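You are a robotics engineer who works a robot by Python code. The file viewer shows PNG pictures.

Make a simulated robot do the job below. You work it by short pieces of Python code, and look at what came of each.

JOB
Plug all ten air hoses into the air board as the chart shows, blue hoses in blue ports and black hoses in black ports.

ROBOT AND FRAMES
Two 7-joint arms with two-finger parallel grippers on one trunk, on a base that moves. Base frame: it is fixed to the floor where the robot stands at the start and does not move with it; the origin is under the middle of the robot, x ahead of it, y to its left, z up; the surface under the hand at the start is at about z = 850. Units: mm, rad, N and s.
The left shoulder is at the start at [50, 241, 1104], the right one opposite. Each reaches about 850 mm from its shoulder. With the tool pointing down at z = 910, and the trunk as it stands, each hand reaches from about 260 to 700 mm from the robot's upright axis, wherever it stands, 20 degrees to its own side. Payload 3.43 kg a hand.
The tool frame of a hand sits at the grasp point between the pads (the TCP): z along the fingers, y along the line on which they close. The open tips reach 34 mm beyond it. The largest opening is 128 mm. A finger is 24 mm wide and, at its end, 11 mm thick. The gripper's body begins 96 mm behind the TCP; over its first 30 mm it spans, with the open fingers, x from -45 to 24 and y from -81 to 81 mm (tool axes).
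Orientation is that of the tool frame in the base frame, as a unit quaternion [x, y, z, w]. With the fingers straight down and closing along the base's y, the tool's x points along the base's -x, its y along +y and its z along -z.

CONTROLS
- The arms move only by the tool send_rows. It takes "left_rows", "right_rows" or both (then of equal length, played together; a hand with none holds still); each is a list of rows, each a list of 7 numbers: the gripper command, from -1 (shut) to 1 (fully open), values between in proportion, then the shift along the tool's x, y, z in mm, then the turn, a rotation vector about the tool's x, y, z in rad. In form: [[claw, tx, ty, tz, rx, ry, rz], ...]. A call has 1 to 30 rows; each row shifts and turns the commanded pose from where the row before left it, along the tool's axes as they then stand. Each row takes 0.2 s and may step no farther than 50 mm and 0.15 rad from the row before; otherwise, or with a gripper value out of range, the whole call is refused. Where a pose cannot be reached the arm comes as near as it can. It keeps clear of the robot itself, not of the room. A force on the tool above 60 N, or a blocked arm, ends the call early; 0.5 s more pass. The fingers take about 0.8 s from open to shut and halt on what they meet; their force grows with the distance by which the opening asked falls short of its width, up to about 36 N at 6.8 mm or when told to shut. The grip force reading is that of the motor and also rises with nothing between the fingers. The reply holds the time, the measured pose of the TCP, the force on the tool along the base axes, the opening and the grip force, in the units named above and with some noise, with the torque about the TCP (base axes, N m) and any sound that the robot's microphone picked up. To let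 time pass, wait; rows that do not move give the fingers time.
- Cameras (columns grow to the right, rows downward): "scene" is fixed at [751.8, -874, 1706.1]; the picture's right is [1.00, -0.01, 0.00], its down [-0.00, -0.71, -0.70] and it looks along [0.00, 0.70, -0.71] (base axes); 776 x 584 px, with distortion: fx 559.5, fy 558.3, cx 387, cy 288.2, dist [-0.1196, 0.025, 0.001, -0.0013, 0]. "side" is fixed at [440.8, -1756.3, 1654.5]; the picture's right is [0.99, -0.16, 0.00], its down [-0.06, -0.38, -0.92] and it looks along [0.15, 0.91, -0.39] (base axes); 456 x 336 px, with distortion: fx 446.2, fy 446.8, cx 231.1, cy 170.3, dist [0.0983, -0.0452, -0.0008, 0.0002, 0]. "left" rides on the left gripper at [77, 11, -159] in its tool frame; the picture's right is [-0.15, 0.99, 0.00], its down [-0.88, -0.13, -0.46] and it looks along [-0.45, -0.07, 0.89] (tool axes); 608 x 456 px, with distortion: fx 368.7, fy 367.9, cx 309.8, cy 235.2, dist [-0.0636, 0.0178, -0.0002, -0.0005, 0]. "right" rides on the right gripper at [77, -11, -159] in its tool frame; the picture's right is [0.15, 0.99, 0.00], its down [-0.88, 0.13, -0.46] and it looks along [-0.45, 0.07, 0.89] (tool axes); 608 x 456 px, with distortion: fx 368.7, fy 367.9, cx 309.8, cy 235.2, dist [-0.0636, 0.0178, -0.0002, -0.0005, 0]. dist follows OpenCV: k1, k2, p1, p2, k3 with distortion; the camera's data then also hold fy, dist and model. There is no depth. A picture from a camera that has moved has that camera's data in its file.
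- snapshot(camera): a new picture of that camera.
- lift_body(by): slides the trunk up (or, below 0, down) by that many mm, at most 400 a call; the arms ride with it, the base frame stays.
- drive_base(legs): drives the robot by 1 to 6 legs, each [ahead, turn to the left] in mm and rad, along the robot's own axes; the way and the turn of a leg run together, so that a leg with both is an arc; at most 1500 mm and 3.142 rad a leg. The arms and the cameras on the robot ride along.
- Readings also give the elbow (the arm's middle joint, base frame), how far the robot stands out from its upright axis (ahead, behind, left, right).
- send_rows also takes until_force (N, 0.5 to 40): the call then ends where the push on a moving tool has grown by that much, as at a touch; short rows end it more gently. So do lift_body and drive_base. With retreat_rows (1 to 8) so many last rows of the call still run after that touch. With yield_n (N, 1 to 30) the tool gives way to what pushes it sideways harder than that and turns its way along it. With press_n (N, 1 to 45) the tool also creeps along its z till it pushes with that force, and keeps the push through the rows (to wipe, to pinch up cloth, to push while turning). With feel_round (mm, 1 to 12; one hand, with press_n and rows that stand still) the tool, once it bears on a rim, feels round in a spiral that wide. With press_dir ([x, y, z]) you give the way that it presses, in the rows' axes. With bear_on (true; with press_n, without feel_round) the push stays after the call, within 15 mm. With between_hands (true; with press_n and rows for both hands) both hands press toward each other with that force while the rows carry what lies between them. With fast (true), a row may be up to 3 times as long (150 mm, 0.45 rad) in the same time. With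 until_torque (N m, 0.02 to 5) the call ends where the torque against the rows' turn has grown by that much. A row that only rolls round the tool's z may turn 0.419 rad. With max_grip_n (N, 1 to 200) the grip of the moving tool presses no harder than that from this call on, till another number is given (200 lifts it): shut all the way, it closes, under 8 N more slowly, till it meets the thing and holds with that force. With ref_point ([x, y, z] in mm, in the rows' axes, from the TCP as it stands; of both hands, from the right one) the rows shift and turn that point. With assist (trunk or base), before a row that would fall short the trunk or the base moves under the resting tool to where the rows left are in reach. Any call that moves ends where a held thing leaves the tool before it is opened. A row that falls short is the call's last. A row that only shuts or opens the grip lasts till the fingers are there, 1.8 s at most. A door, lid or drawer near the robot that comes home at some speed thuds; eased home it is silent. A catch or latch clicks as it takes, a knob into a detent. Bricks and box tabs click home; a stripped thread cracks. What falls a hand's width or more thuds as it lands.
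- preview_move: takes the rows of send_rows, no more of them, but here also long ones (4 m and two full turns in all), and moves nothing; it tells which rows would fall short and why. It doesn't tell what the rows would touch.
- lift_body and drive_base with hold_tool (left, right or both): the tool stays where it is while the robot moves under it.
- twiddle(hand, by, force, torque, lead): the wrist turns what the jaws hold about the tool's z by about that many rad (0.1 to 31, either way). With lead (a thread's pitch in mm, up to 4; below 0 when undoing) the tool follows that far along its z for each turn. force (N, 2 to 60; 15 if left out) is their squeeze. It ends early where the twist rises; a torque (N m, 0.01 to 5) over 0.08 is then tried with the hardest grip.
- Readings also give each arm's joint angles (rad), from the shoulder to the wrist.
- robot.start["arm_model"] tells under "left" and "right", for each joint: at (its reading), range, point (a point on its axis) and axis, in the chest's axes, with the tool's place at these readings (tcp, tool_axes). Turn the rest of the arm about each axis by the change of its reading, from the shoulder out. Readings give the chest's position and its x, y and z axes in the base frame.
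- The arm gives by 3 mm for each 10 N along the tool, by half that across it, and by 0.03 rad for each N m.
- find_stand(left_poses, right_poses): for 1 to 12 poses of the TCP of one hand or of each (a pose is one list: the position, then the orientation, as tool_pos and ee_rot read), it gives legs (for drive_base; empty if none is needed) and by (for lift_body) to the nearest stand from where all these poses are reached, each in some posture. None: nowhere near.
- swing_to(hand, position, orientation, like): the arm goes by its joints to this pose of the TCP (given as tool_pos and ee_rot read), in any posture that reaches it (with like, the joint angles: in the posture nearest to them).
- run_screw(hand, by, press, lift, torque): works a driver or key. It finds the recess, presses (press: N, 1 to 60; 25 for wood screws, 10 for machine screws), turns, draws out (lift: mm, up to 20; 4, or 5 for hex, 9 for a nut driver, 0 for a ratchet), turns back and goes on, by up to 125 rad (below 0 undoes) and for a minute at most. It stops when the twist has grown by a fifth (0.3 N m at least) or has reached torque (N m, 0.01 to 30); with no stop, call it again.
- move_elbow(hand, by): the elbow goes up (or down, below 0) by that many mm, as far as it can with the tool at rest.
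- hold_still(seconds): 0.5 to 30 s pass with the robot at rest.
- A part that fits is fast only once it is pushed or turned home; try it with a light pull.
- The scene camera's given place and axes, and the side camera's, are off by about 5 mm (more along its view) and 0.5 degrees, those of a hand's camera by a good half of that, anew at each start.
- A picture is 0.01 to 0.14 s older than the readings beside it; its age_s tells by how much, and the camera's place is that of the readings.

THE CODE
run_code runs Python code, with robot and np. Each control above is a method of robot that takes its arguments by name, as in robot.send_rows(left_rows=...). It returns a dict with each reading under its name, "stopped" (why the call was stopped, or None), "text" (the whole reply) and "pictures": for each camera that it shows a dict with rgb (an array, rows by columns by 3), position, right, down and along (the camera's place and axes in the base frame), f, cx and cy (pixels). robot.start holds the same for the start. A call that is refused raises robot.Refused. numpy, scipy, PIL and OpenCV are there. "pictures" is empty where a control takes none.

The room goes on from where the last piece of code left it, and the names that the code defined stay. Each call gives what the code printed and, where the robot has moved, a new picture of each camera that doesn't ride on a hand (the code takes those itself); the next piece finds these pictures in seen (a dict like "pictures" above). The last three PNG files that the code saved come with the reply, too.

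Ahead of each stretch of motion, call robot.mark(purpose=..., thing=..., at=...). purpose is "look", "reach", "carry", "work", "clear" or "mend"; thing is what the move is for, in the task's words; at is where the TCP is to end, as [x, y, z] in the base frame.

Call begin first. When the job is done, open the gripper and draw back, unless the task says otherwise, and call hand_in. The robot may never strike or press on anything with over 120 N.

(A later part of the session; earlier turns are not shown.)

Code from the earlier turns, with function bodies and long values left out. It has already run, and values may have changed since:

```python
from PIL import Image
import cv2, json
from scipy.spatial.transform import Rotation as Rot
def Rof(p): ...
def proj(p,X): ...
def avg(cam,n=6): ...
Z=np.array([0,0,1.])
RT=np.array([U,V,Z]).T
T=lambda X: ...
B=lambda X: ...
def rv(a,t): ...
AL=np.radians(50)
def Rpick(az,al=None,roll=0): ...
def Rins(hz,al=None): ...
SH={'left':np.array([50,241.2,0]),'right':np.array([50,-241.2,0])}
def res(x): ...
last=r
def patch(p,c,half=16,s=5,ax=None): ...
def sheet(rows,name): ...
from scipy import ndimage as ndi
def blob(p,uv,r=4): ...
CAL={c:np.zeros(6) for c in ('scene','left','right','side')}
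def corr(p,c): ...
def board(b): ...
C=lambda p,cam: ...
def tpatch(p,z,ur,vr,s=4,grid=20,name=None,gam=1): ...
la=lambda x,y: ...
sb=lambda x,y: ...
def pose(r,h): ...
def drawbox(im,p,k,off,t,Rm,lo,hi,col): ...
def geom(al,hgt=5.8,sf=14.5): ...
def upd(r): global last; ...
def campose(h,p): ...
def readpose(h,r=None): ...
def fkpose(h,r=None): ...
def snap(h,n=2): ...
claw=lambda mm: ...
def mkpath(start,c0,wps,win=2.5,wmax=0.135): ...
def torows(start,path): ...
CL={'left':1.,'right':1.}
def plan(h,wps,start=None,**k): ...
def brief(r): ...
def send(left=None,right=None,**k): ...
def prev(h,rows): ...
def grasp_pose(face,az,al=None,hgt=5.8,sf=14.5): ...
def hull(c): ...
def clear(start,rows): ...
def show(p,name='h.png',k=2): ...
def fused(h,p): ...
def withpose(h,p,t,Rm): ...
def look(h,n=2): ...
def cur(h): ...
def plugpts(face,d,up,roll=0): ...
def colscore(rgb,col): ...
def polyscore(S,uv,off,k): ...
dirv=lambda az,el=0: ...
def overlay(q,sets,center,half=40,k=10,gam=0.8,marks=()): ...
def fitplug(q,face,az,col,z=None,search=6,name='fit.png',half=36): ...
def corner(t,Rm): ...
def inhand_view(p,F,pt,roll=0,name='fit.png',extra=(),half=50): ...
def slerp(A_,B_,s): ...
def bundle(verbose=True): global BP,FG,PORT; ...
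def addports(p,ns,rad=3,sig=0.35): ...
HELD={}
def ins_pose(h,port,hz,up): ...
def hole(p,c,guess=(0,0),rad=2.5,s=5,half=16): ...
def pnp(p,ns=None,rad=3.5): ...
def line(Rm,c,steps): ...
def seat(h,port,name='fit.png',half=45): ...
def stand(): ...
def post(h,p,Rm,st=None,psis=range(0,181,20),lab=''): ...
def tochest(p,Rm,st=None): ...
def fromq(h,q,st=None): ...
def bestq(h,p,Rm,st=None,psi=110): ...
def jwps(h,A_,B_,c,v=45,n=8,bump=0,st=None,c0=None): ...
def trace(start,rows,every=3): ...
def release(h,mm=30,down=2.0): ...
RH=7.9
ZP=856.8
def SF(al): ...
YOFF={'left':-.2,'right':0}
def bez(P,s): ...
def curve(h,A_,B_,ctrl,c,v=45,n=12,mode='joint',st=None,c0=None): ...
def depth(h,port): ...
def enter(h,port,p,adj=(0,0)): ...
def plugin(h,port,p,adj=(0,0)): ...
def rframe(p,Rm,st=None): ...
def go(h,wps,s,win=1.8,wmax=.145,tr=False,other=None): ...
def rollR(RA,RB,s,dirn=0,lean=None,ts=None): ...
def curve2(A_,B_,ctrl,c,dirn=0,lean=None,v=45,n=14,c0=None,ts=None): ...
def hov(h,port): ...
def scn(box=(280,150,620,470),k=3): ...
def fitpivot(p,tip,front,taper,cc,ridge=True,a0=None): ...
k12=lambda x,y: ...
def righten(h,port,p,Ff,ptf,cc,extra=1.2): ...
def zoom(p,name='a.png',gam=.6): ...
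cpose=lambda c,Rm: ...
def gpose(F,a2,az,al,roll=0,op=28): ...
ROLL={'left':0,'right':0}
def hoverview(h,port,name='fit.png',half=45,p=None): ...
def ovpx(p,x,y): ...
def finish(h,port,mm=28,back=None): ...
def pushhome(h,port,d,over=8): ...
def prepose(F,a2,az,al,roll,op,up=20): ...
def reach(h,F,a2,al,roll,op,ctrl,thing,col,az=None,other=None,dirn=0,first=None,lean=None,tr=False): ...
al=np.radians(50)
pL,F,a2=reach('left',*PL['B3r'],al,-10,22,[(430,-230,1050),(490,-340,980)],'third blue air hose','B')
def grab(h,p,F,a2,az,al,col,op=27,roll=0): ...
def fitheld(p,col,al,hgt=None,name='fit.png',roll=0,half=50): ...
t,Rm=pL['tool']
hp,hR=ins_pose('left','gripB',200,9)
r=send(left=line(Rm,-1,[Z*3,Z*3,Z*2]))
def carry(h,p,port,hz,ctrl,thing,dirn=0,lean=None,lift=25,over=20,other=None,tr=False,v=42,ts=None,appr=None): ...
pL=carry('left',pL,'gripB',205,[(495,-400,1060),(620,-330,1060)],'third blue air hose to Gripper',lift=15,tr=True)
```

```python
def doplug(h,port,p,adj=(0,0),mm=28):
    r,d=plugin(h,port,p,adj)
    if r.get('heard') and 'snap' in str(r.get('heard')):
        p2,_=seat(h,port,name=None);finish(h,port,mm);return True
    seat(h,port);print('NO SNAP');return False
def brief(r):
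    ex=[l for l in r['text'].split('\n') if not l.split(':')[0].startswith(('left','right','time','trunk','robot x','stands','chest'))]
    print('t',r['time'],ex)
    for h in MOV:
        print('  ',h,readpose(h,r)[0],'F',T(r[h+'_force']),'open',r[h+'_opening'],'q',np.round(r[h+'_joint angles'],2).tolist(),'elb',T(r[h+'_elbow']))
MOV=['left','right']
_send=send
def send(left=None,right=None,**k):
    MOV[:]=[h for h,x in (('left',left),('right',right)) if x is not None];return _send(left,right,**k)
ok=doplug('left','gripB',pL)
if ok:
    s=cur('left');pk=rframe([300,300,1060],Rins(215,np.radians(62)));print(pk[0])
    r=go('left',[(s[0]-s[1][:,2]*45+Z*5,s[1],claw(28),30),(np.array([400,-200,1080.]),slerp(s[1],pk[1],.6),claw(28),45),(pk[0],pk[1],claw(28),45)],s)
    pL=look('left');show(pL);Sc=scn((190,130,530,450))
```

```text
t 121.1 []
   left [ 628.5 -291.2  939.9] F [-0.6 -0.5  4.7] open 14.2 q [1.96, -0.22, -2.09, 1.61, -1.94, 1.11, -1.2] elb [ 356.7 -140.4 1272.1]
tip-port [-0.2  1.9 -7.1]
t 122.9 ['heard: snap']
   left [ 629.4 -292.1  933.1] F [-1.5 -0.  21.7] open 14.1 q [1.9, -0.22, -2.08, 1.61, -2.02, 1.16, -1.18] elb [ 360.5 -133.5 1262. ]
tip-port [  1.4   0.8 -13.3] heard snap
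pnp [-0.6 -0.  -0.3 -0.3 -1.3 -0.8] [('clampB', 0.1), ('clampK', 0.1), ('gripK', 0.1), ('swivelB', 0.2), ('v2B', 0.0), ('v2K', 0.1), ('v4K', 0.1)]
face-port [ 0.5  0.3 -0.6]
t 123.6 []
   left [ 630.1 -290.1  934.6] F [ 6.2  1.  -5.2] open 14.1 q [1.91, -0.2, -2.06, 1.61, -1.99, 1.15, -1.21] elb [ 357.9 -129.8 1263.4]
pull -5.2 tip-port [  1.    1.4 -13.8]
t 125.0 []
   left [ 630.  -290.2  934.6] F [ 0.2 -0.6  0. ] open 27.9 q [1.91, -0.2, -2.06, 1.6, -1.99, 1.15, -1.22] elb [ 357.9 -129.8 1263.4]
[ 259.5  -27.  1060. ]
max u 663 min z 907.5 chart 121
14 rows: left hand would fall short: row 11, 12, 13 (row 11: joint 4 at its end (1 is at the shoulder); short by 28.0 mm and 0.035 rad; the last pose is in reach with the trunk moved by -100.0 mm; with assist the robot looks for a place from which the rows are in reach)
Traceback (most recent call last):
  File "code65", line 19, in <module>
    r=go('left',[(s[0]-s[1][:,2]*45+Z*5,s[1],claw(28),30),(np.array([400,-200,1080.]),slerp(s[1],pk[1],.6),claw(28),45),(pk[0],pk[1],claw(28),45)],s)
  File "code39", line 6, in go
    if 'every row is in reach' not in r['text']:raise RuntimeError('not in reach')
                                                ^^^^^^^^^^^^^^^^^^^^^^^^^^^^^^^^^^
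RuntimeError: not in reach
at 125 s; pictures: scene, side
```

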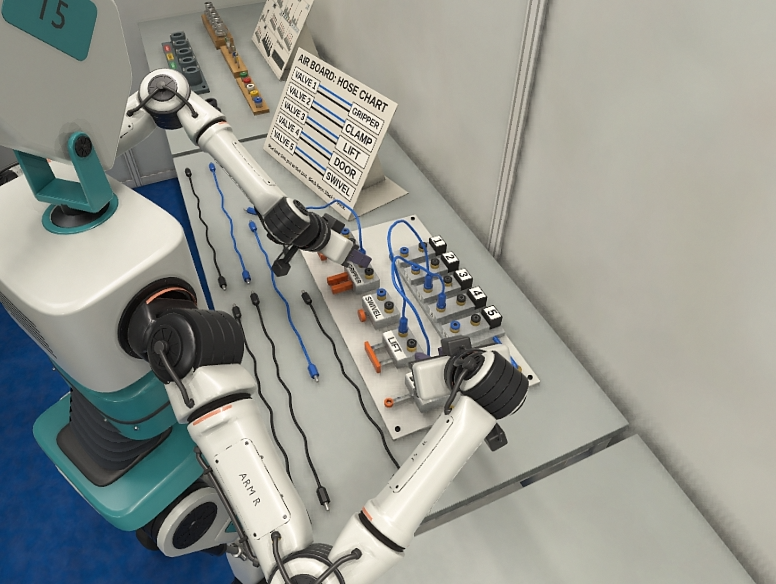

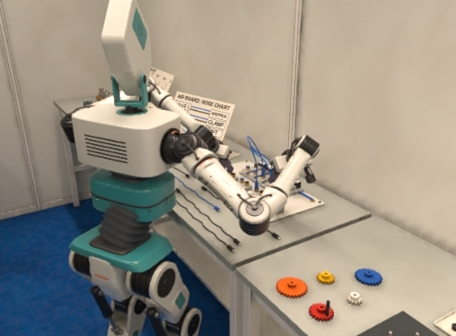

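```python
PKL=(np.array([325,-130,1020.]),Rpick(268,np.radians(42)))
def parkL(s,c=None):
    A_=(s[0]-s[1][:,2]*45+Z*5,s[1]);c=CL['left'] if c is None else c
    return [(A_[0],A_[1],c,30)]+curve2(A_,PKL,[A_[0]+[-110,0,40]],c)
s=cur('left');robot.mark(purpose='clear',thing='third blue air hose',at=B(PKL[0]).tolist())
r=go('left',parkL(s),s,tr=True);Sc=scn((190,130,530,450));tpatch(Sc,ZP,(430,580),(-120,130),5,20,'t.png');
```

```text
max u 663 min z 907.5 chart 121
   3 tip [ 612.7 -293.8  951.6] wrist [ 458.8 -356.7 1164.3]
   6 tip [ 548.1 -286.5  977.3] wrist [ 421.7 -284.6 1215.8]
   9 tip [ 479.  -260.9  992.7] wrist [ 390.3 -193.1 1238.6]
   12 tip [ 405.4 -217.2  998.6] wrist [ 361.6  -88.9 1232.1]
   15 tip [ 331.9 -159.4  995.4] wrist [ 333.7   16.7 1200. ]
16 rows: every row is in reach
t 128.6 []
   left [ 325.1 -129.6 1022.7] F [1.  0.6 0.1] open 28.3 q [1.75, 1.22, -1.69, 2.06, -0.78, 1.38, -1.33] elb [  43.1  109.9 1193.6]
at 129 s; pictures: scene, side, s.png, t.png
```

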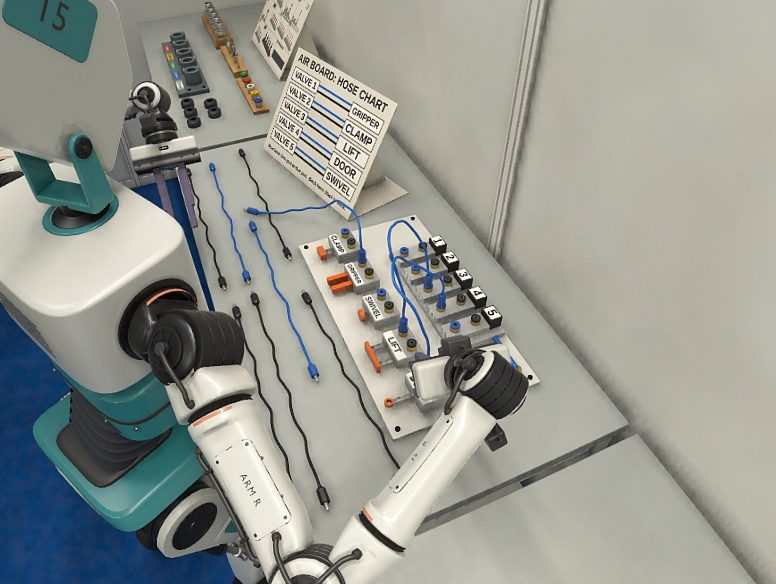

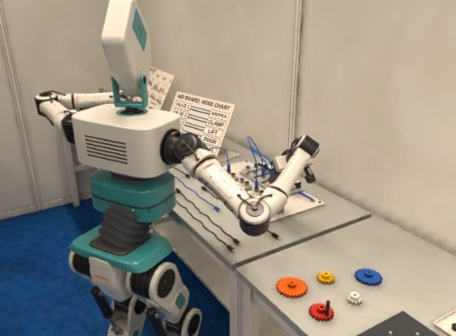

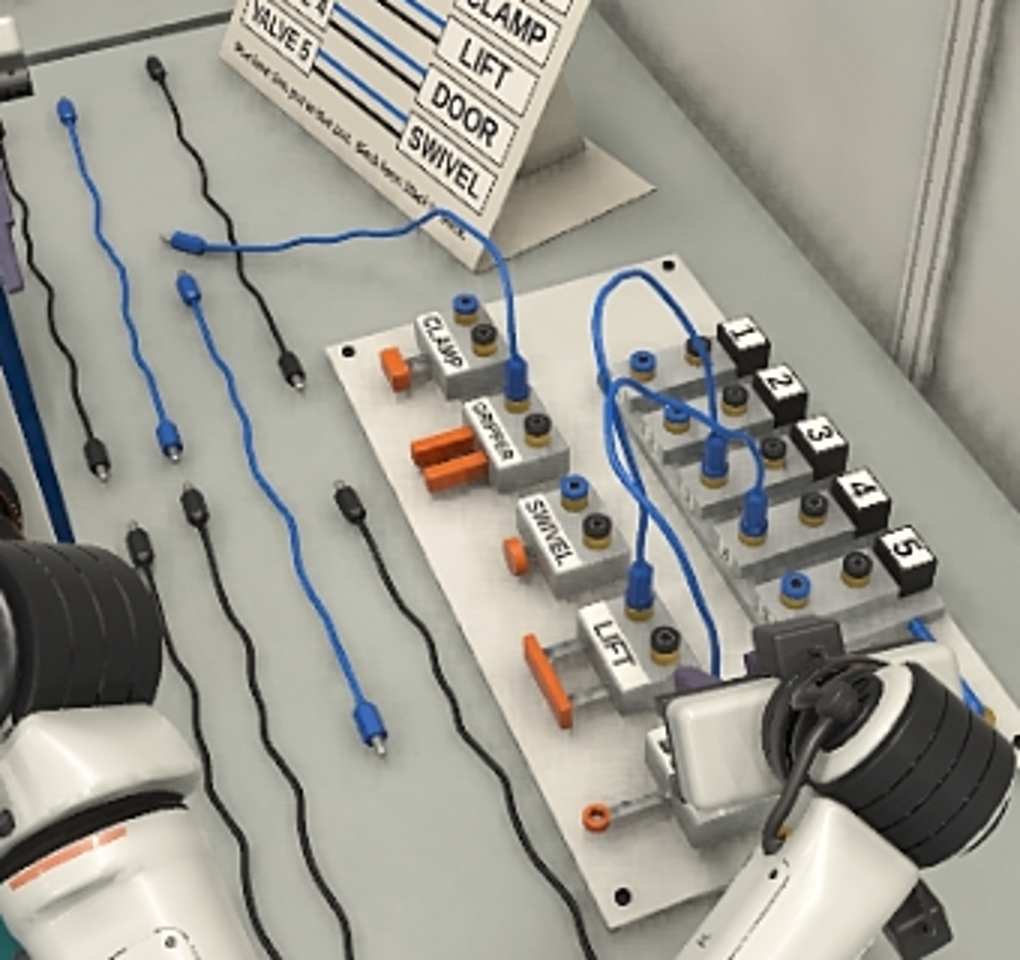

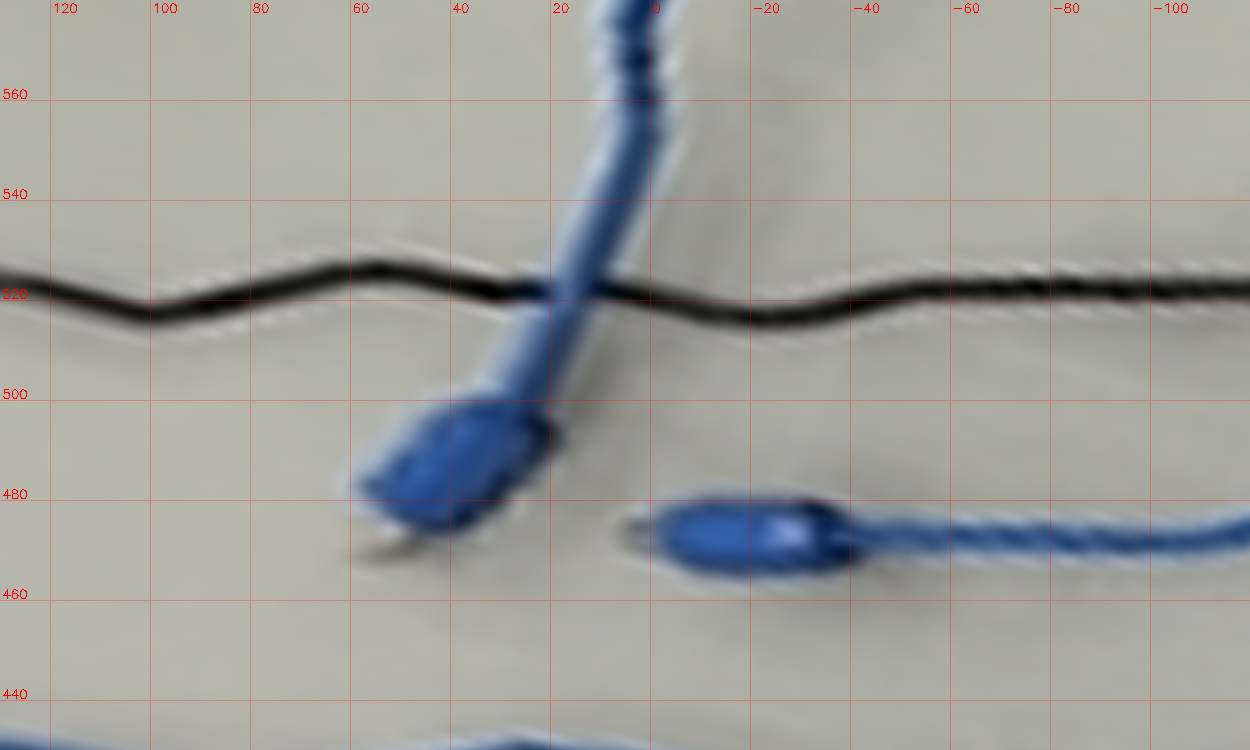

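```python
import inspect
qs=scn((0,0,776,584),2)
```

```text
at 129 s; pictures: s.png
```

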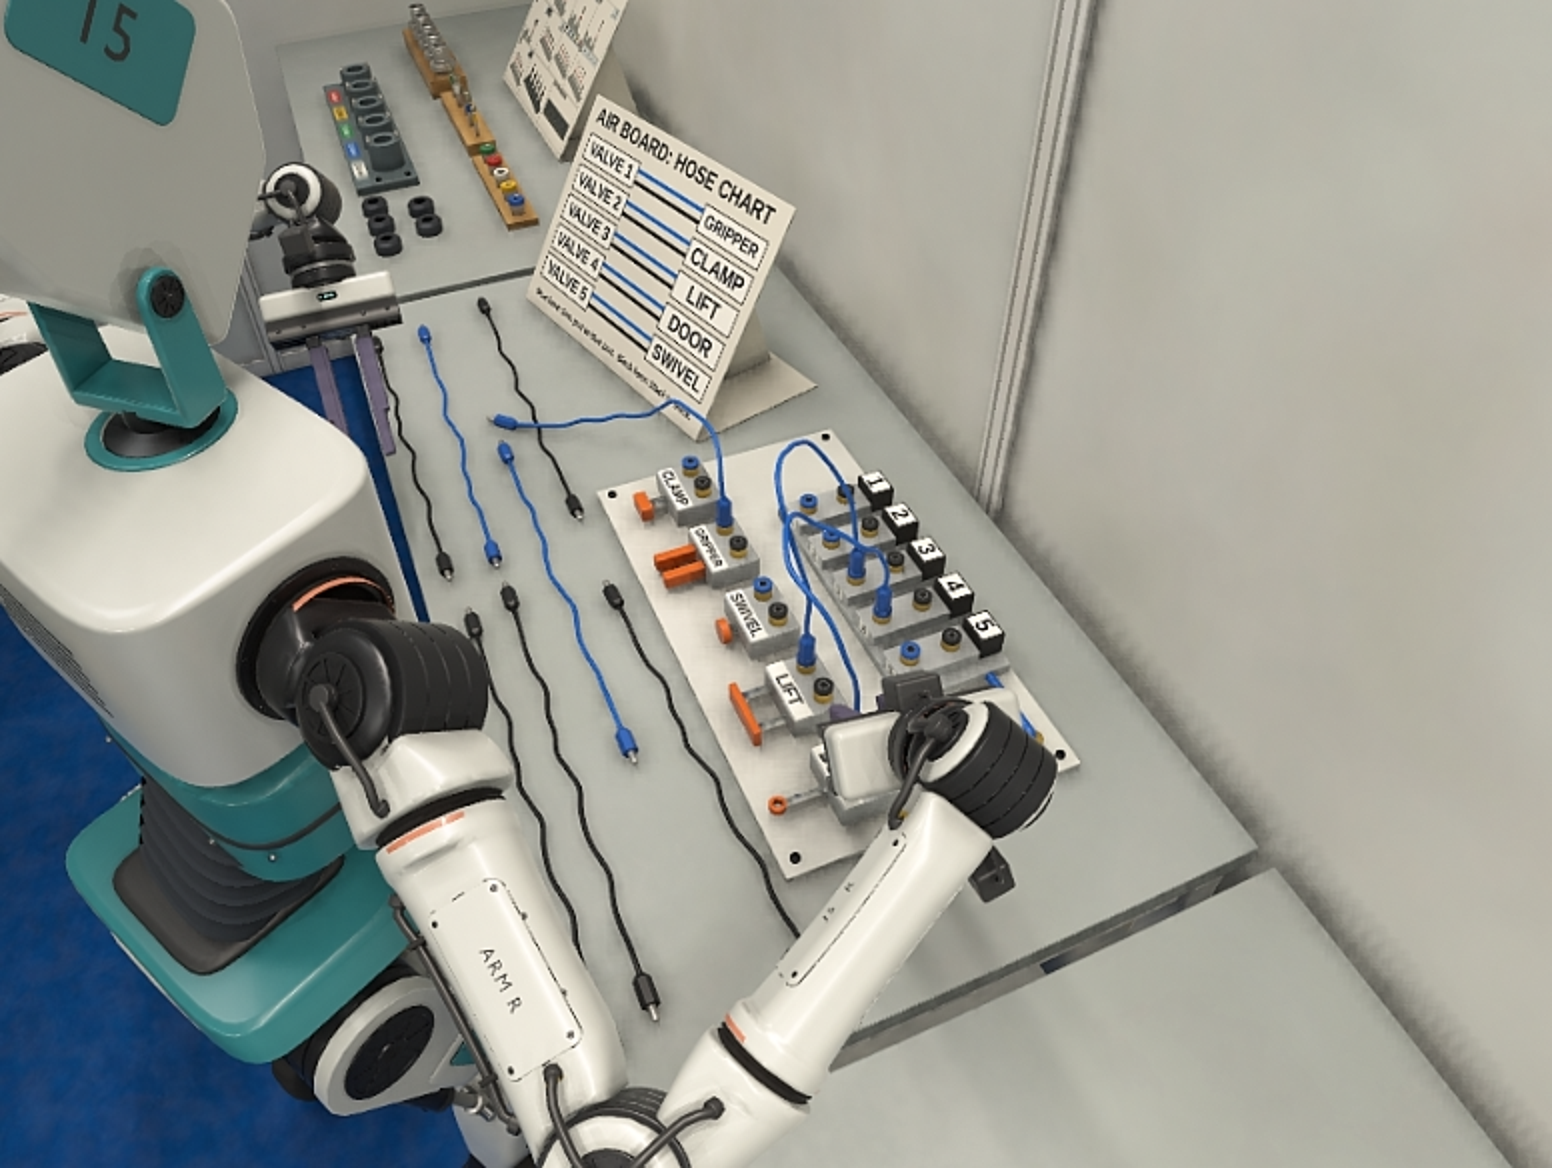

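```python
print(AL,np.degrees(AL),HELD,YOFF,PKL)
print(stand(), last['right_joint_angles'] if 'right_joint_angles' in last else [k for k in last.keys()])
```

```text
0.8726646259971648 50.0 {'left': (array([ 0.6,  0.1, 42. ]), array([0.6, 0. , 0.8]), np.float64(0.8726646259971648)), 'right': (array([ 5.6,  0.5, 44.1]), array([0.7, 0. , 0.7]), np.float64(0.7853981633974483))} {'left': 0.1, 'right': 0.25} (array([ 325., -130., 1020.]), array([[-0. , -1. , -0. ],
       [-0.7,  0. , -0.7],
       [ 0.7,  0. , -0.7]]))
(np.float64(143.54620655460812), np.float64(-434.72026244906255), np.float64(0.5074493440473784), np.float64(1170.3)) ['stopped', 'text', 'time', 'left_tool_pos', 'left_ee_rot', 'left_force', 'left_ft_torque', 'left_opening', 'left_grip_force', 'left_joint angles', 'left_elbow', 'right_tool_pos', 'right_ee_rot', 'right_force', 'right_ft_torque', 'right_opening', 'right_grip_force', 'right_joint angles', 'right_elbow', "left joints allow a turn about the tool's z of", 'trunk travel left (down, up)', 'robot x, y, heading', 'stands out', 'chest position', 'chest axes', 'pictures']
at 129 s; pictures: none, as the robot has not moved
```

```python
pl=look('left');pr=look('right');show(pl,'a.png');show(pr,'b.png')
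sd=avg('side',3);Image.fromarray(sd['rgb']).resize((456*3,336*3),Image.BICUBIC).save('c.png')
print(CAL.keys())
```

```text
dict_keys(['scene', 'left', 'right', 'side'])
at 129 s; pictures: a.png, b.png, c.png
```

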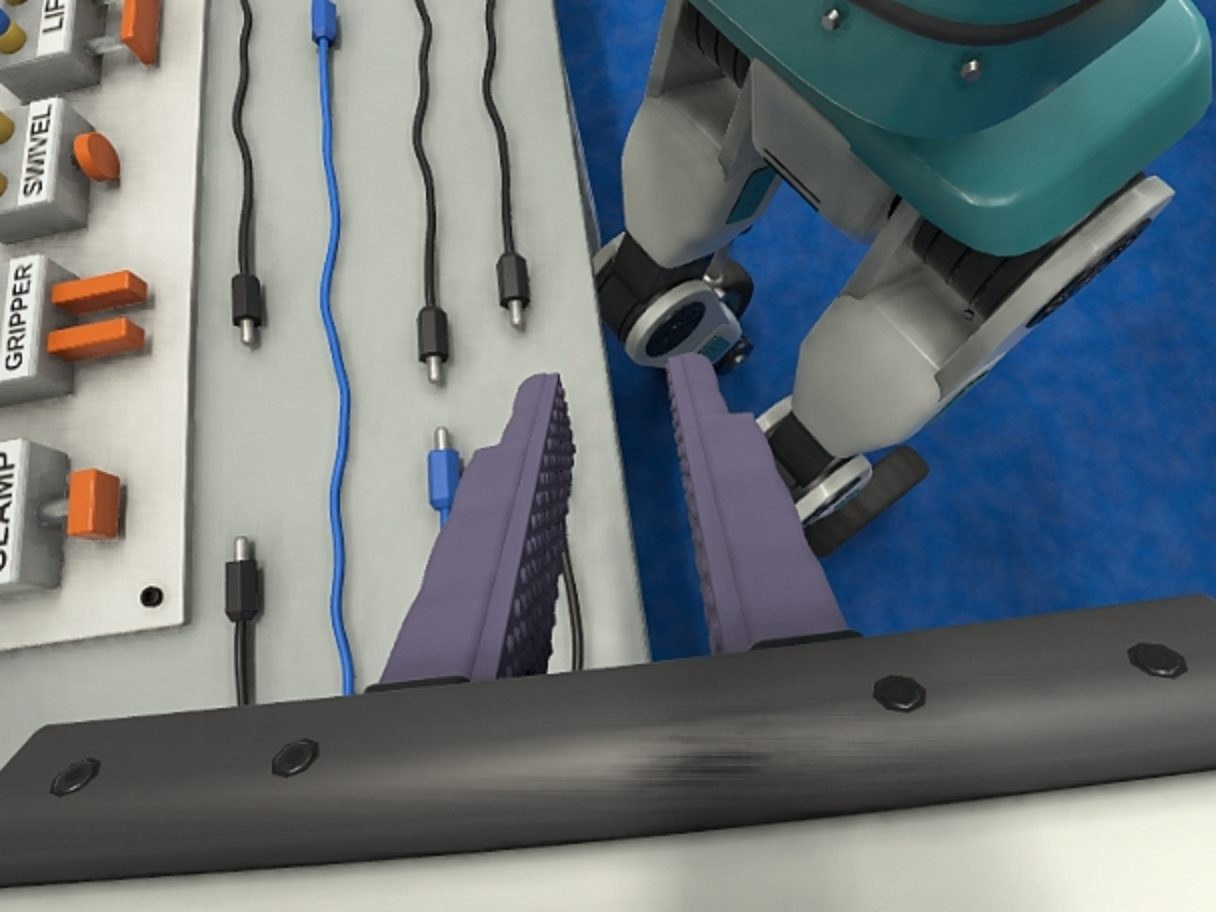

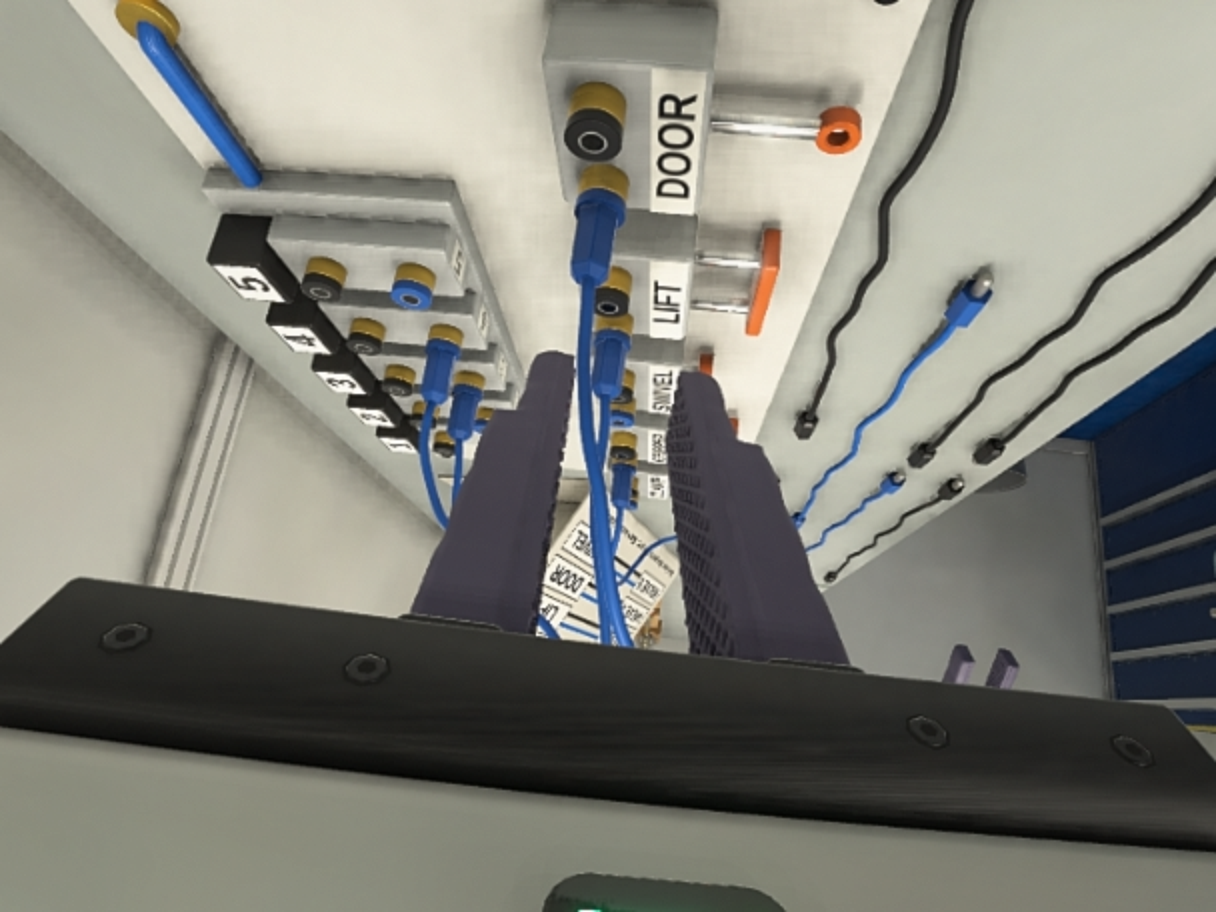

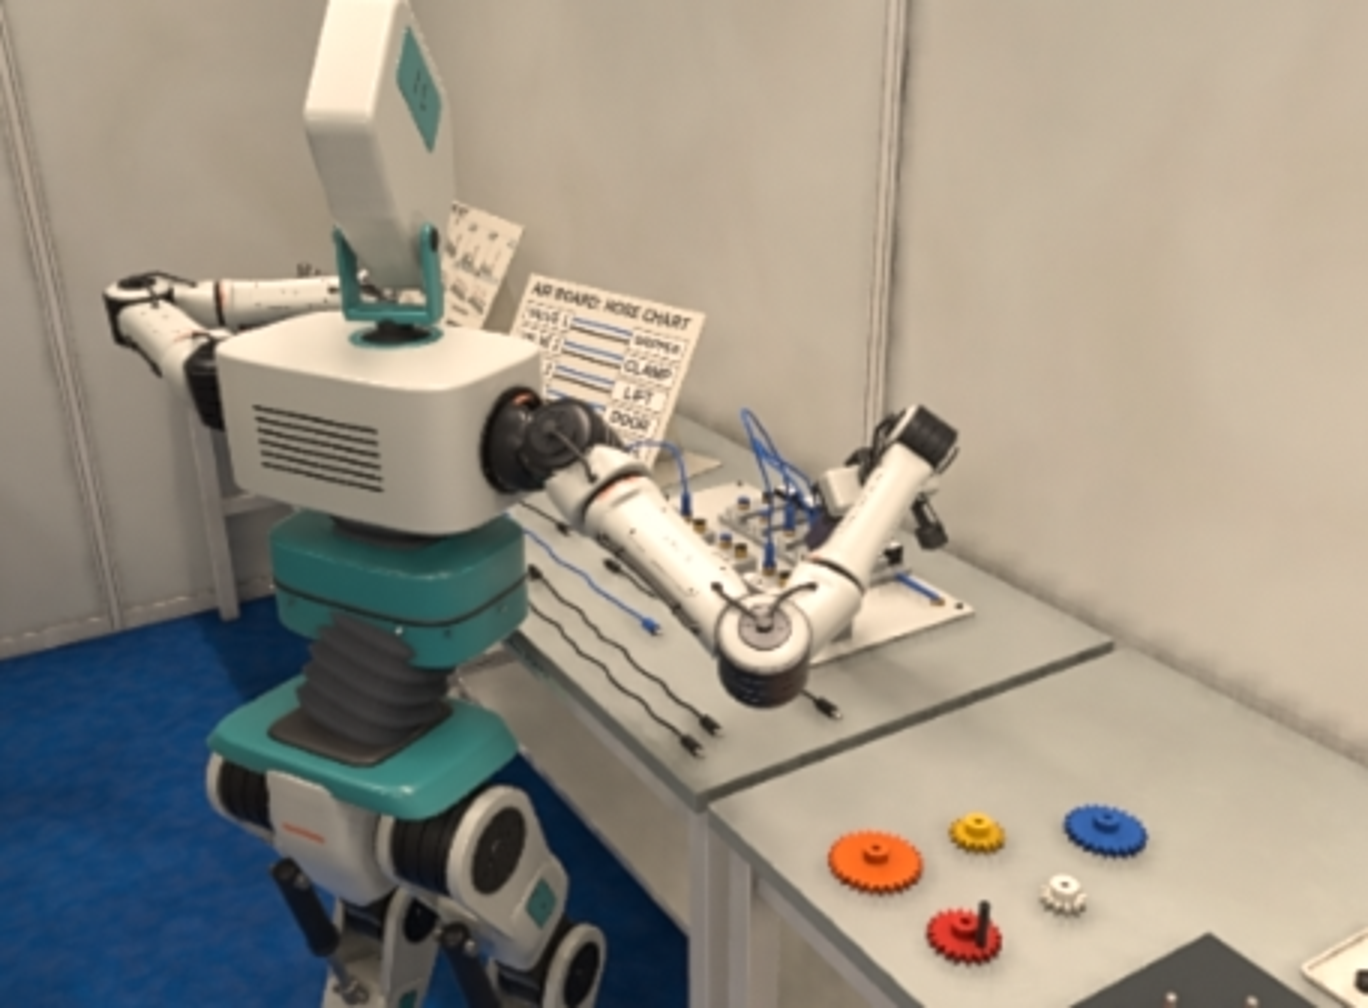

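```python
F,a2=fitplug(qs,(478,49),139,'B',search=8,half=20)
print(SH,stand(),T(last['right_elbow']),last['trunk travel left (down, up)'])
for az in (125,138):
  for al in (42,50):
    gp,gR=gpose(F,a2,az,np.radians(al),0,28);print(az,al,gp,'wrist',gp-236*gR[:,2]);post('right',gp,gR)
HELD['right']=(*geom(AL,7,SF(AL))[:2],AL)
for hz in (295,305,315):
    hp,hR=ins_pose('right','v1B',hz,0);print(hz,hp,'wrist',hp-236*hR[:,2]);post('right',hp,hR)
tpatch(qs,856.8,(400,700),(-250,120),3,20,'a.png')
```

```text
plug face [481.1  48.4 856.8] az 127.4 score 25
{'left': array([ 50. , 241.2,   0. ]), 'right': array([  50. , -241.2,    0. ])} (np.float64(143.54620655460812), np.float64(-434.72026244906255), np.float64(0.5074493440473784), np.float64(1170.3)) [ 348.3 -907.6 1053. ] [-344.0, 57.0]
125 42 [499.5  23.4 883.1] wrist [ 590.1 -106.  1058.5]
 right d 600
   psi 40 m 0.05 [1.16, -0.35, -0.9, 0.52, -1.83, 1.18, -1.07] elb [ 479.  -385.1 1068.8]
   psi 60 m 0.09 [1.24, -0.31, -1.21, 0.52, -1.5, 1.09, -1.06] elb [ 492.  -389.  1084.3]
   psi 80 m 0.11 [1.34, -0.29, -1.52, 0.52, -1.15, 1.0, -1.09] elb [ 499.9 -389.3 1103.3]
   psi 100 m 0.10 [1.43, -0.3, -1.83, 0.52, -0.77, 0.93, -1.15] elb [ 501.8 -385.9 1123.6]
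   psi 120 m 0.07 [1.51, -0.33, -2.14, 0.52, -0.38, 0.88, -1.25] elb [ 497.4 -379.3 1142.6]
   psi 140 m 0.01 [1.58, -0.39, -2.45, 0.52, 0.03, 0.86, -1.36] elb [ 487.2 -370.3 1158.1]
125 50 [499.9  22.6 880.8] wrist [ 603.6 -125.5 1032.5]
 right d 595
   psi 20 m 0.05 [1.03, -0.35, -0.6, 0.59, -2.01, 1.22, -1.18] elb [ 469.2 -394.4 1036.5]
   psi 40 m 0.12 [1.1, -0.28, -0.91, 0.59, -1.69, 1.12, -1.15] elb [ 488.6 -402.9 1048.2]
   psi 60 m 0.17 [1.19, -0.23, -1.22, 0.59, -1.36, 1.01, -1.16] elb [ 504.2 -407.2 1066.3]
   psi 80 m 0.19 [1.29, -0.21, -1.53, 0.59, -0.99, 0.92, -1.2] elb [ 514.  -407.  1088.4]
   psi 100 m 0.18 [1.39, -0.23, -1.85, 0.59, -0.6, 0.85, -1.3] elb [ 516.9 -402.2 1112. ]
   psi 120 m 0.13 [1.49, -0.27, -2.16, 0.59, -0.18, 0.81, -1.43] elb [ 512.5 -393.4 1134.2]
   psi 140 m 0.07 [1.56, -0.33, -2.47, 0.59, 0.25, 0.81, -1.57] elb [ 501.4 -381.7 1152.2]
138 42 [501.7  25.3 883.1] wrist [ 619.1  -80.4 1058.5]
 right d 636
138 50 [502.9  25.2 880.8] wrist [ 637.2  -95.8 1032.5]
 right d 637
295 [ 758.  -309.6  947.3] wrist [ 822.1 -447.1 1128. ]
 right d 548
   psi 0 m 0.02 [0.97, 0.15, 0.1, 1.05, -2.37, 1.99, 1.8] elb [ 558.6 -535.7 1013.5]
   psi 20 m 0.17 [0.98, 0.32, -0.2, 1.05, -2.03, 1.84, 1.91] elb [ 574.  -579.5 1021.6]
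   psi 40 m 0.33 [1.05, 0.48, -0.53, 1.05, -1.72, 1.67, 1.96] elb [ 588.7 -617.6 1045.1]
   psi 60 m 0.51 [1.18, 0.61, -0.91, 1.05, -1.42, 1.5, 1.96] elb [ 601.  -645.4 1081.1]
   psi 80 m 0.68 [1.37, 0.69, -1.33, 1.05, -1.11, 1.33, 1.91] elb [ 609.4 -659.6 1125.3]
   psi 100 m 0.79 [1.59, 0.69, -1.78, 1.05, -0.77, 1.18, 1.8] elb [ 612.9 -658.4 1172.2]
   psi 120 m 0.36 [1.79, 0.62, -2.2, 1.05, -0.4, 1.08, 1.64] elb [ 611.  -642.1 1216.4]
305 [ 761.6 -307.5  947.3] wrist [ 848.6 -431.8 1128. ]
 right d 578
   psi 0 m 0.01 [1.1, 0.15, 0.08, 0.8, -2.39, 2.0, 1.58] elb [ 574.6 -527.2 1049.2]
   psi 20 m 0.12 [1.11, 0.29, -0.25, 0.8, -2.04, 1.89, 1.67] elb [ 586.3 -559.3 1055.2]
   psi 40 m 0.25 [1.17, 0.41, -0.59, 0.8, -1.71, 1.76, 1.72] elb [ 597.3 -587.2 1072.5]
   psi 60 m 0.39 [1.27, 0.5, -0.96, 0.8, -1.39, 1.62, 1.71] elb [ 606.5 -607.6 1099. ]
   psi 80 m 0.51 [1.41, 0.56, -1.35, 0.8, -1.07, 1.49, 1.67] elb [ 612.7 -618.1 1131.5]
   psi 100 m 0.62 [1.57, 0.56, -1.76, 0.8, -0.73, 1.39, 1.58] elb [ 615.  -617.2 1166.1]
   psi 120 m 0.41 [1.71, 0.51, -2.15, 0.8, -0.39, 1.31, 1.46] elb [ 613.4 -605.2 1198.6]
   psi 140 m 0.04 [1.82, 0.42, -2.53, 0.8, -0.03, 1.28, 1.32] elb [ 607.9 -583.6 1225.1]
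315 [ 764.8 -304.8  947.3] wrist [ 872.1 -412.1 1128. ]
 right d 606
   psi 0 m 0.06 [1.31, 0.15, 0.04, 0.38, -2.46, 1.94, 1.31] elb [ 590.5 -515.9 1110.3]
   psi 20 m 0.12 [1.32, 0.21, -0.3, 0.38, -2.11, 1.89, 1.36] elb [ 595.2 -528.2 1112.6]
   psi 40 m 0.18 [1.35, 0.27, -0.66, 0.38, -1.76, 1.83, 1.38] elb [ 599.6 -538.9 1119.3]
   psi 60 m 0.25 [1.4, 0.32, -1.01, 0.38, -1.41, 1.76, 1.39] elb [ 603.3 -546.8 1129.6]
   psi 80 m 0.31 [1.46, 0.34, -1.38, 0.38, -1.07, 1.7, 1.36] elb [ 605.7 -550.8 1142.1]
   psi 100 m 0.35 [1.53, 0.34, -1.74, 0.38, -0.74, 1.64, 1.32] elb [ 606.6 -550.4 1155.5]
   psi 120 m 0.35 [1.6, 0.32, -2.11, 0.38, -0.4, 1.61, 1.26] elb [ 605.8 -545.8 1168.1]
   psi 140 m 0.10 [1.65, 0.28, -2.46, 0.38, -0.06, 1.59, 1.2] elb [ 603.5 -537.5 1178.3]
at 129 s; pictures: fit.png, a.png
```

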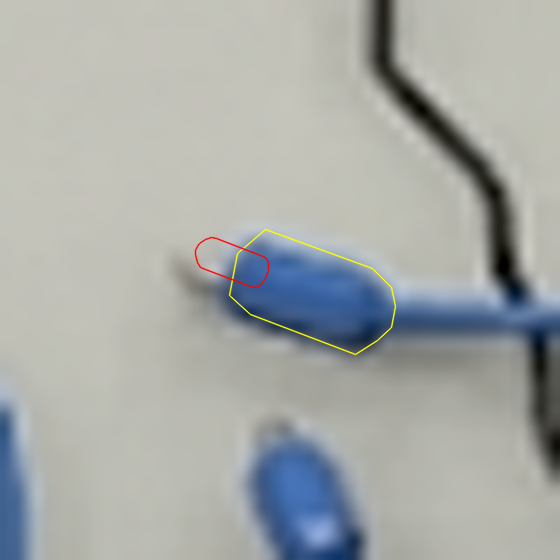

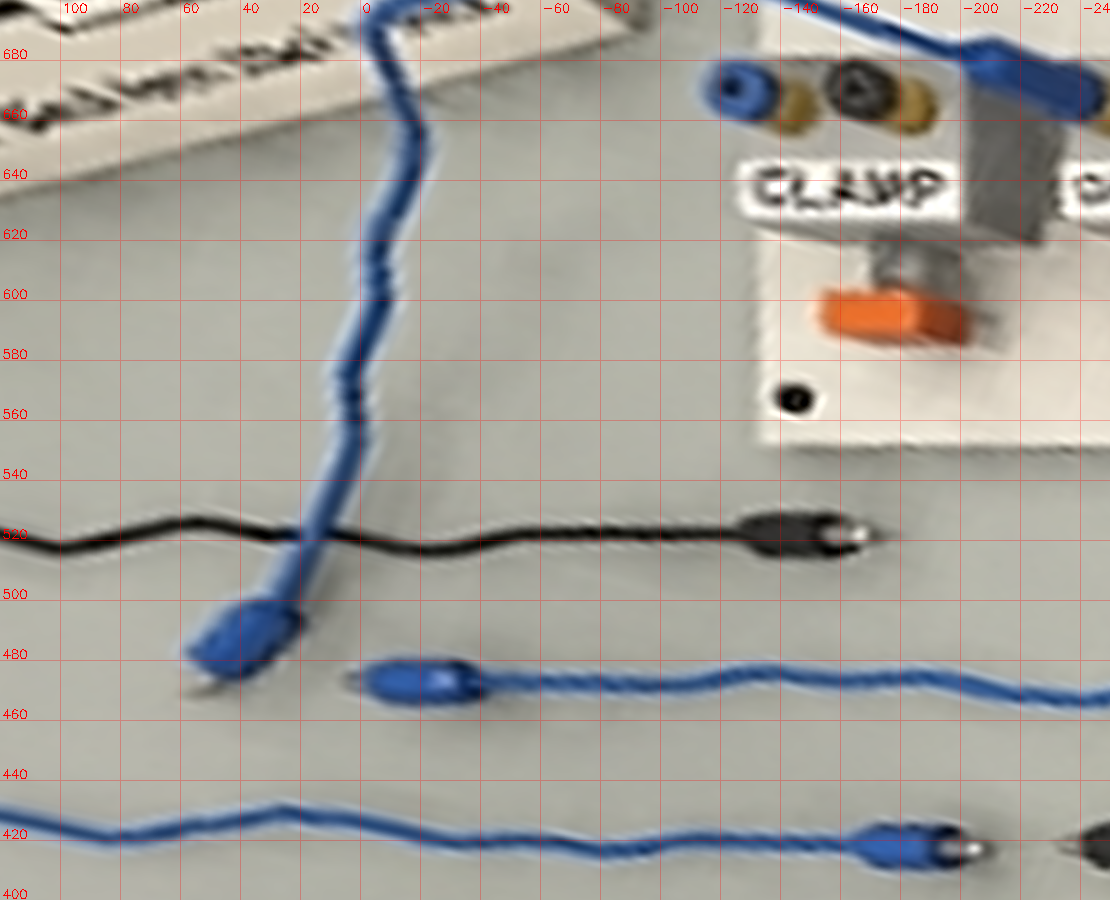

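```python
print([n for n in ('ray','unproj','tri','pix2ray','backproj') if n in globals()])
def rayT(q,uv):
    d=np.array(q['dist']) if 'dist' in q else np.zeros(5)
    K=np.array([[q['f'],0,q['cx']],[0,q.get('fy',q['f']),q['cy']],[0,0,1.]])
    x=cv2.undistortPoints(np.array([[uv]],float),K,d)[0,0];v=Rof(q)@np.array([x[0],x[1],1.]);v/=np.linalg.norm(v)
    return T(q['position']),RT.T@v
def match(q1,pts1,q2,poly2):
    poly2=np.array(poly2,float);P2=np.vstack([np.linspace(a,b,12,endpoint=False) for a,b in zip(poly2[:-1],poly2[1:])]+[poly2[-1:]]);R2=[rayT(q2,u) for u in P2];out=[]
    for u in pts1:
        o,d=rayT(q1,u);best=None
        for o2,d2 in R2:
            s=np.linalg.lstsq(np.c_[d,-d2],o2-o,rcond=None)[0];a=o+s[0]*d;e=np.linalg.norm(a-o2-s[1]*d2)
            if best is None or e<best[0]:best=(e,a)
        print(u,'->',best[1],'e %.1f'%best[0]);out.append(best[1])
    return np.array(out)
sc=np.array([(515,424),(560,425),(600,417),(640,415),(675,402),(700,417),(718,450),(724,495)])/2
match(C(pr,'right'),np.array([(625,578),(645,555),(662,543),(677,539)])/2,qs,sc)
match(C(sd,'side'),np.array([(632,447),(650,443),(672,447),(684,470)])/3,qs,sc)
```

```text
['ray', 'tri']
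[312.5 289. ] -> [ 642.7 -304.5  987.4] e 0.0
[322.5 277.5] -> [ 635.1 -108.1  930.1] e 0.7
[331.  271.5] -> [619.7 -83.6 911.1] e 0.8
[338.5 269.5] -> [604.6 -64.5 901. ] e 0.7
[210.7 149. ] -> [ 649.  -142.9  959.4] e 0.8
[216.7 147.7] -> [ 653.7 -188.3  978.9] e 1.1
[224. 149.] -> [ 651.5 -253.9  993.5] e 0.0
[228.  156.7] -> [ 647.3 -292.9  971.9] e 0.1
at 129 s; pictures: none, as the robot has not moved
```

```python
def dens(P,st=6):
    P=np.array(P,float);from scipy.interpolate import splprep,splev
    tck,u=splprep(P.T,s=0,k=min(3,len(P)-1));L_=np.linalg.norm(np.diff(P,axis=0),axis=1).sum();return np.array(splev(np.linspace(0,1,int(L_/st)+2),tck)).T
def handdist(t,Rm,X,c=-.56,fing=False):
    Y=(X-t)@Rm;o=(c+1)*32
    def box(lo,hi):
        lo=np.array(lo,float);hi=np.array(hi,float);d=np.abs(Y-(lo+hi)/2)-(hi-lo)/2;return np.linalg.norm(np.maximum(d,0),axis=1)+np.minimum(d.max(1),0)
    D={'body':box([-26,-62,-150],[26,62,-96]),'low':box([-46,-22,-160],[0,22,-100]),'cam':box([30,-28,-190],[102,28,-148]),'neck':box([-38,-38,-236],[38,38,-150]),'wrist':np.linalg.norm(Y-[0,0,-236],axis=1)-56}
    if fing:D['f1']=box([-12,o,-96],[12,o+14,34]);D['f2']=box([-12,-o-14,-96],[12,-o,34])
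    k=min(D,key=lambda k:D[k].min());return D[k].min()-3,k
def hoseclear(start,rows,H,fing=True):
    p,Rm=start;best={}
    for i,w in enumerate(rows):
        p=p+Rm@w[1:4];Rm=Rm@Rot.from_rotvec(w[4:]).as_matrix()
        for n,X in H.items():
            d,k=handdist(p,Rm,X,w[0],fing)
            if n not in best or d<best[n][0]:best[n]=(round(float(d)),k,i+1)
    print('hose clearance',best)
hB3=dens([(497,27,861),(550,-19,878),(605,-65,901),(635,-108,930),(649,-143,959),(654,-188,979),(651,-254,993),(649,-285,970),(653,-280,930)])
F=np.array([478.5,49,857.5]);a2=138
for az in (122,126,130):
  for al in (40,45,50):
    gp,gR=gpose(F,a2,az,np.radians(al),0,28);st=stand();Rb=rv(Z,st[2]);o0=np.array([st[0],st[1],st[3]])
    print(az,al,handdist(gp,gR,hB3),'d %.0f'%np.linalg.norm(Rb.T@(gp-236*gR[:,2]-o0)-SH['right']))
# the two standing arches
m1=match(C(sd,'side'),np.array([(768,520),(762,470),(752,430),(746,408),(762,425),(780,460),(790,500)])/3,qs,np.array([(806,635),(805,600),(790,540),(779,490),(785,455),(805,440),(830,460),(850,500),(857,550)])/2)
```

```text
122 40 (np.float64(40.06166716478057), 'low') d 596
122 45 (np.float64(30.35310346678805), 'low') d 591
122 50 (np.float64(21.177594611941846), 'low') d 588
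126 40 (np.float64(38.81228395592717), 'low') d 606
126 45 (np.float64(28.18436884015596), 'low') d 602
126 50 (np.float64(17.485219705794762), 'low') d 600
130 40 (np.float64(38.98036786931692), 'low') d 617
130 45 (np.float64(28.183391829614937), 'low') d 614
130 50 (np.float64(17.031259124907663), 'low') d 612
[256.  173.3] -> [ 814.  -267.2  847.4] e 0.1
[254.  156.7] -> [ 632.8 -502.1 1043.3] e 0.2
[250.7 143.3] -> [ 715.5 -360.8 1038.9] e 0.1
[248.7 136. ] -> [ 644.5 -447.6 1107.9] e 0.2
[254.  141.7] -> [ 610.2 -531.8 1116.2] e 0.8
[260.  153.3] -> [ 732.6 -404.2 1005.2] e 0.0
[263.3 166.7] -> [ 735.  -426.6  953.4] e 0.9
at 129 s; pictures: none, as the robot has not moved
```

```python
im=cv2.resize(sd['rgb'][125:200,225:290],None,fx=12,fy=12,interpolation=cv2.INTER_CUBIC);Image.fromarray(im).save('a.png')
hB5=dens([(747,-404,930),(738,-398,1000),(715,-392,1055),(680,-410,1098),(645,-448,1108),(633,-490,1045),(645,-492,980),(652,-488,930)])
m=match(qs,np.array([(880,555),(840,530),(792,513),(792,560),(830,630),(857,700)])/2,C(sd,'side'),np.array([(808,495),(795,470),(770,452),(753,447),(760,462),(785,485),(805,510)])/3)
hB4=dens([(747,-462,930),(735,-470,995),(690,-485,1050),(630,-520,1085),(630,-560,1040),(648,-590,985),(652,-592,930)])
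def drawh(q,H,k=3,box=(280,150,620,470),name='s.png',rgb=None):
    im=cv2.resize((q['rgb'] if rgb is None else rgb)[box[1]:box[3],box[0]:box[2]],None,fx=k,fy=k,interpolation=cv2.INTER_CUBIC).copy()
    for X in H:
        for u in (proj(q,B(X))-box[:2]+.5)*k-.5:cv2.circle(im,tuple(int(round(a)) for a in u),1,(255,0,0),-1)
    Image.fromarray(im).save(name)
drawh(qs,[hB3,hB4,hB5])
s=cur('right');gp,gR,pre=prepose(F,a2,126,AL,0,28)
for ctrl in ([(560,-690,1080),(430,-450,1130),(470,-60,1040)],[(540,-700,1060),(400,-450,1080),(470,-60,1020)]):
    wps=curve2(s,(pre+Z*18,gR),ctrl,claw(28),-1)+[(pre,gR,claw(28),20)];rows=plan('right',wps,start=s,win=1.8,wmax=.145)
    clear(s,rows);trace(s,rows,4);hoseclear(s,rows,dict(B3=hB3[8:],B4=hB4,B5=hB5));prev('right',rows)
print(cur('left')[0],T(last['left_elbow']))
```

```text
[440.  277.5] -> [ 743.5 -454.   968.6] e 0.8
[420. 265.] -> [ 713.5 -427.3  988.9] e 0.8
[396.  256.5] -> [ 650.2 -455.  1056.5] e 1.1
[396. 280.] -> [ 615.3 -530.8 1082.1] e 0.1
[415. 315.] -> [ 631.8 -570.8 1032.6] e 0.2
[428.5 350. ] -> [ 605.1 -667.8 1068.5] e 20.6
max u 680 min z 876.9 chart 90
   4 tip [ 595.5 -630.8 1028.8] wrist [ 585.7 -821.4 1219.8]
   8 tip [ 545.  -574.  1062.7] wrist [ 558.8 -764.  1254.1]
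   12 tip [ 504.4 -464.  1074.7] wrist [ 541.3 -651.9 1265. ]
   16 tip [ 479.5 -319.  1062.3] wrist [ 539.5 -503.5 1250.1]
   20 tip [ 472.4 -165.3 1024.9] wrist [ 555.1 -345.  1208.7]
   24 tip [479.2 -31.9 964.6] wrist [ 583.9 -205.4 1143.1]
   28 tip [488.8  40.  892. ] wrist [ 610.3 -127.4 1065.5]
hose clearance {'B3': (35, 'f1', 29), 'B4': (34, 'f2', 1), 'B5': (76, 'cam', 15)}
29 rows: every row is in reach
max u 679 min z 876.9 chart 90
   4 tip [ 587.1 -633.9 1018.9] wrist [ 577.4 -824.5 1209.9]
   8 tip [ 529.7 -578.2 1041.6] wrist [ 543.5 -768.2 1232.9]
   12 tip [ 487.3 -467.2 1047.1] wrist [ 524.2 -655.2 1237.4]
   16 tip [ 465.3 -320.8 1034.6] wrist [ 525.3 -505.3 1222.4]
   20 tip [ 464.1 -165.9 1003.6] wrist [ 546.8 -345.6 1187.4]
   24 tip [477.  -32.  954.6] wrist [ 581.7 -205.4 1133.1]
   28 tip [488.7  40.  891.9] wrist [ 610.3 -127.4 1065.5]
hose clearance {'B3': (35, 'f1', 29), 'B4': (34, 'f2', 1), 'B5': (57, 'cam', 15)}
29 rows: every row is in reach
[ 324.5 -130.2 1022.7] [  43.1  109.9 1193.6]
at 129 s; pictures: scene, side, a.png, s.png
```

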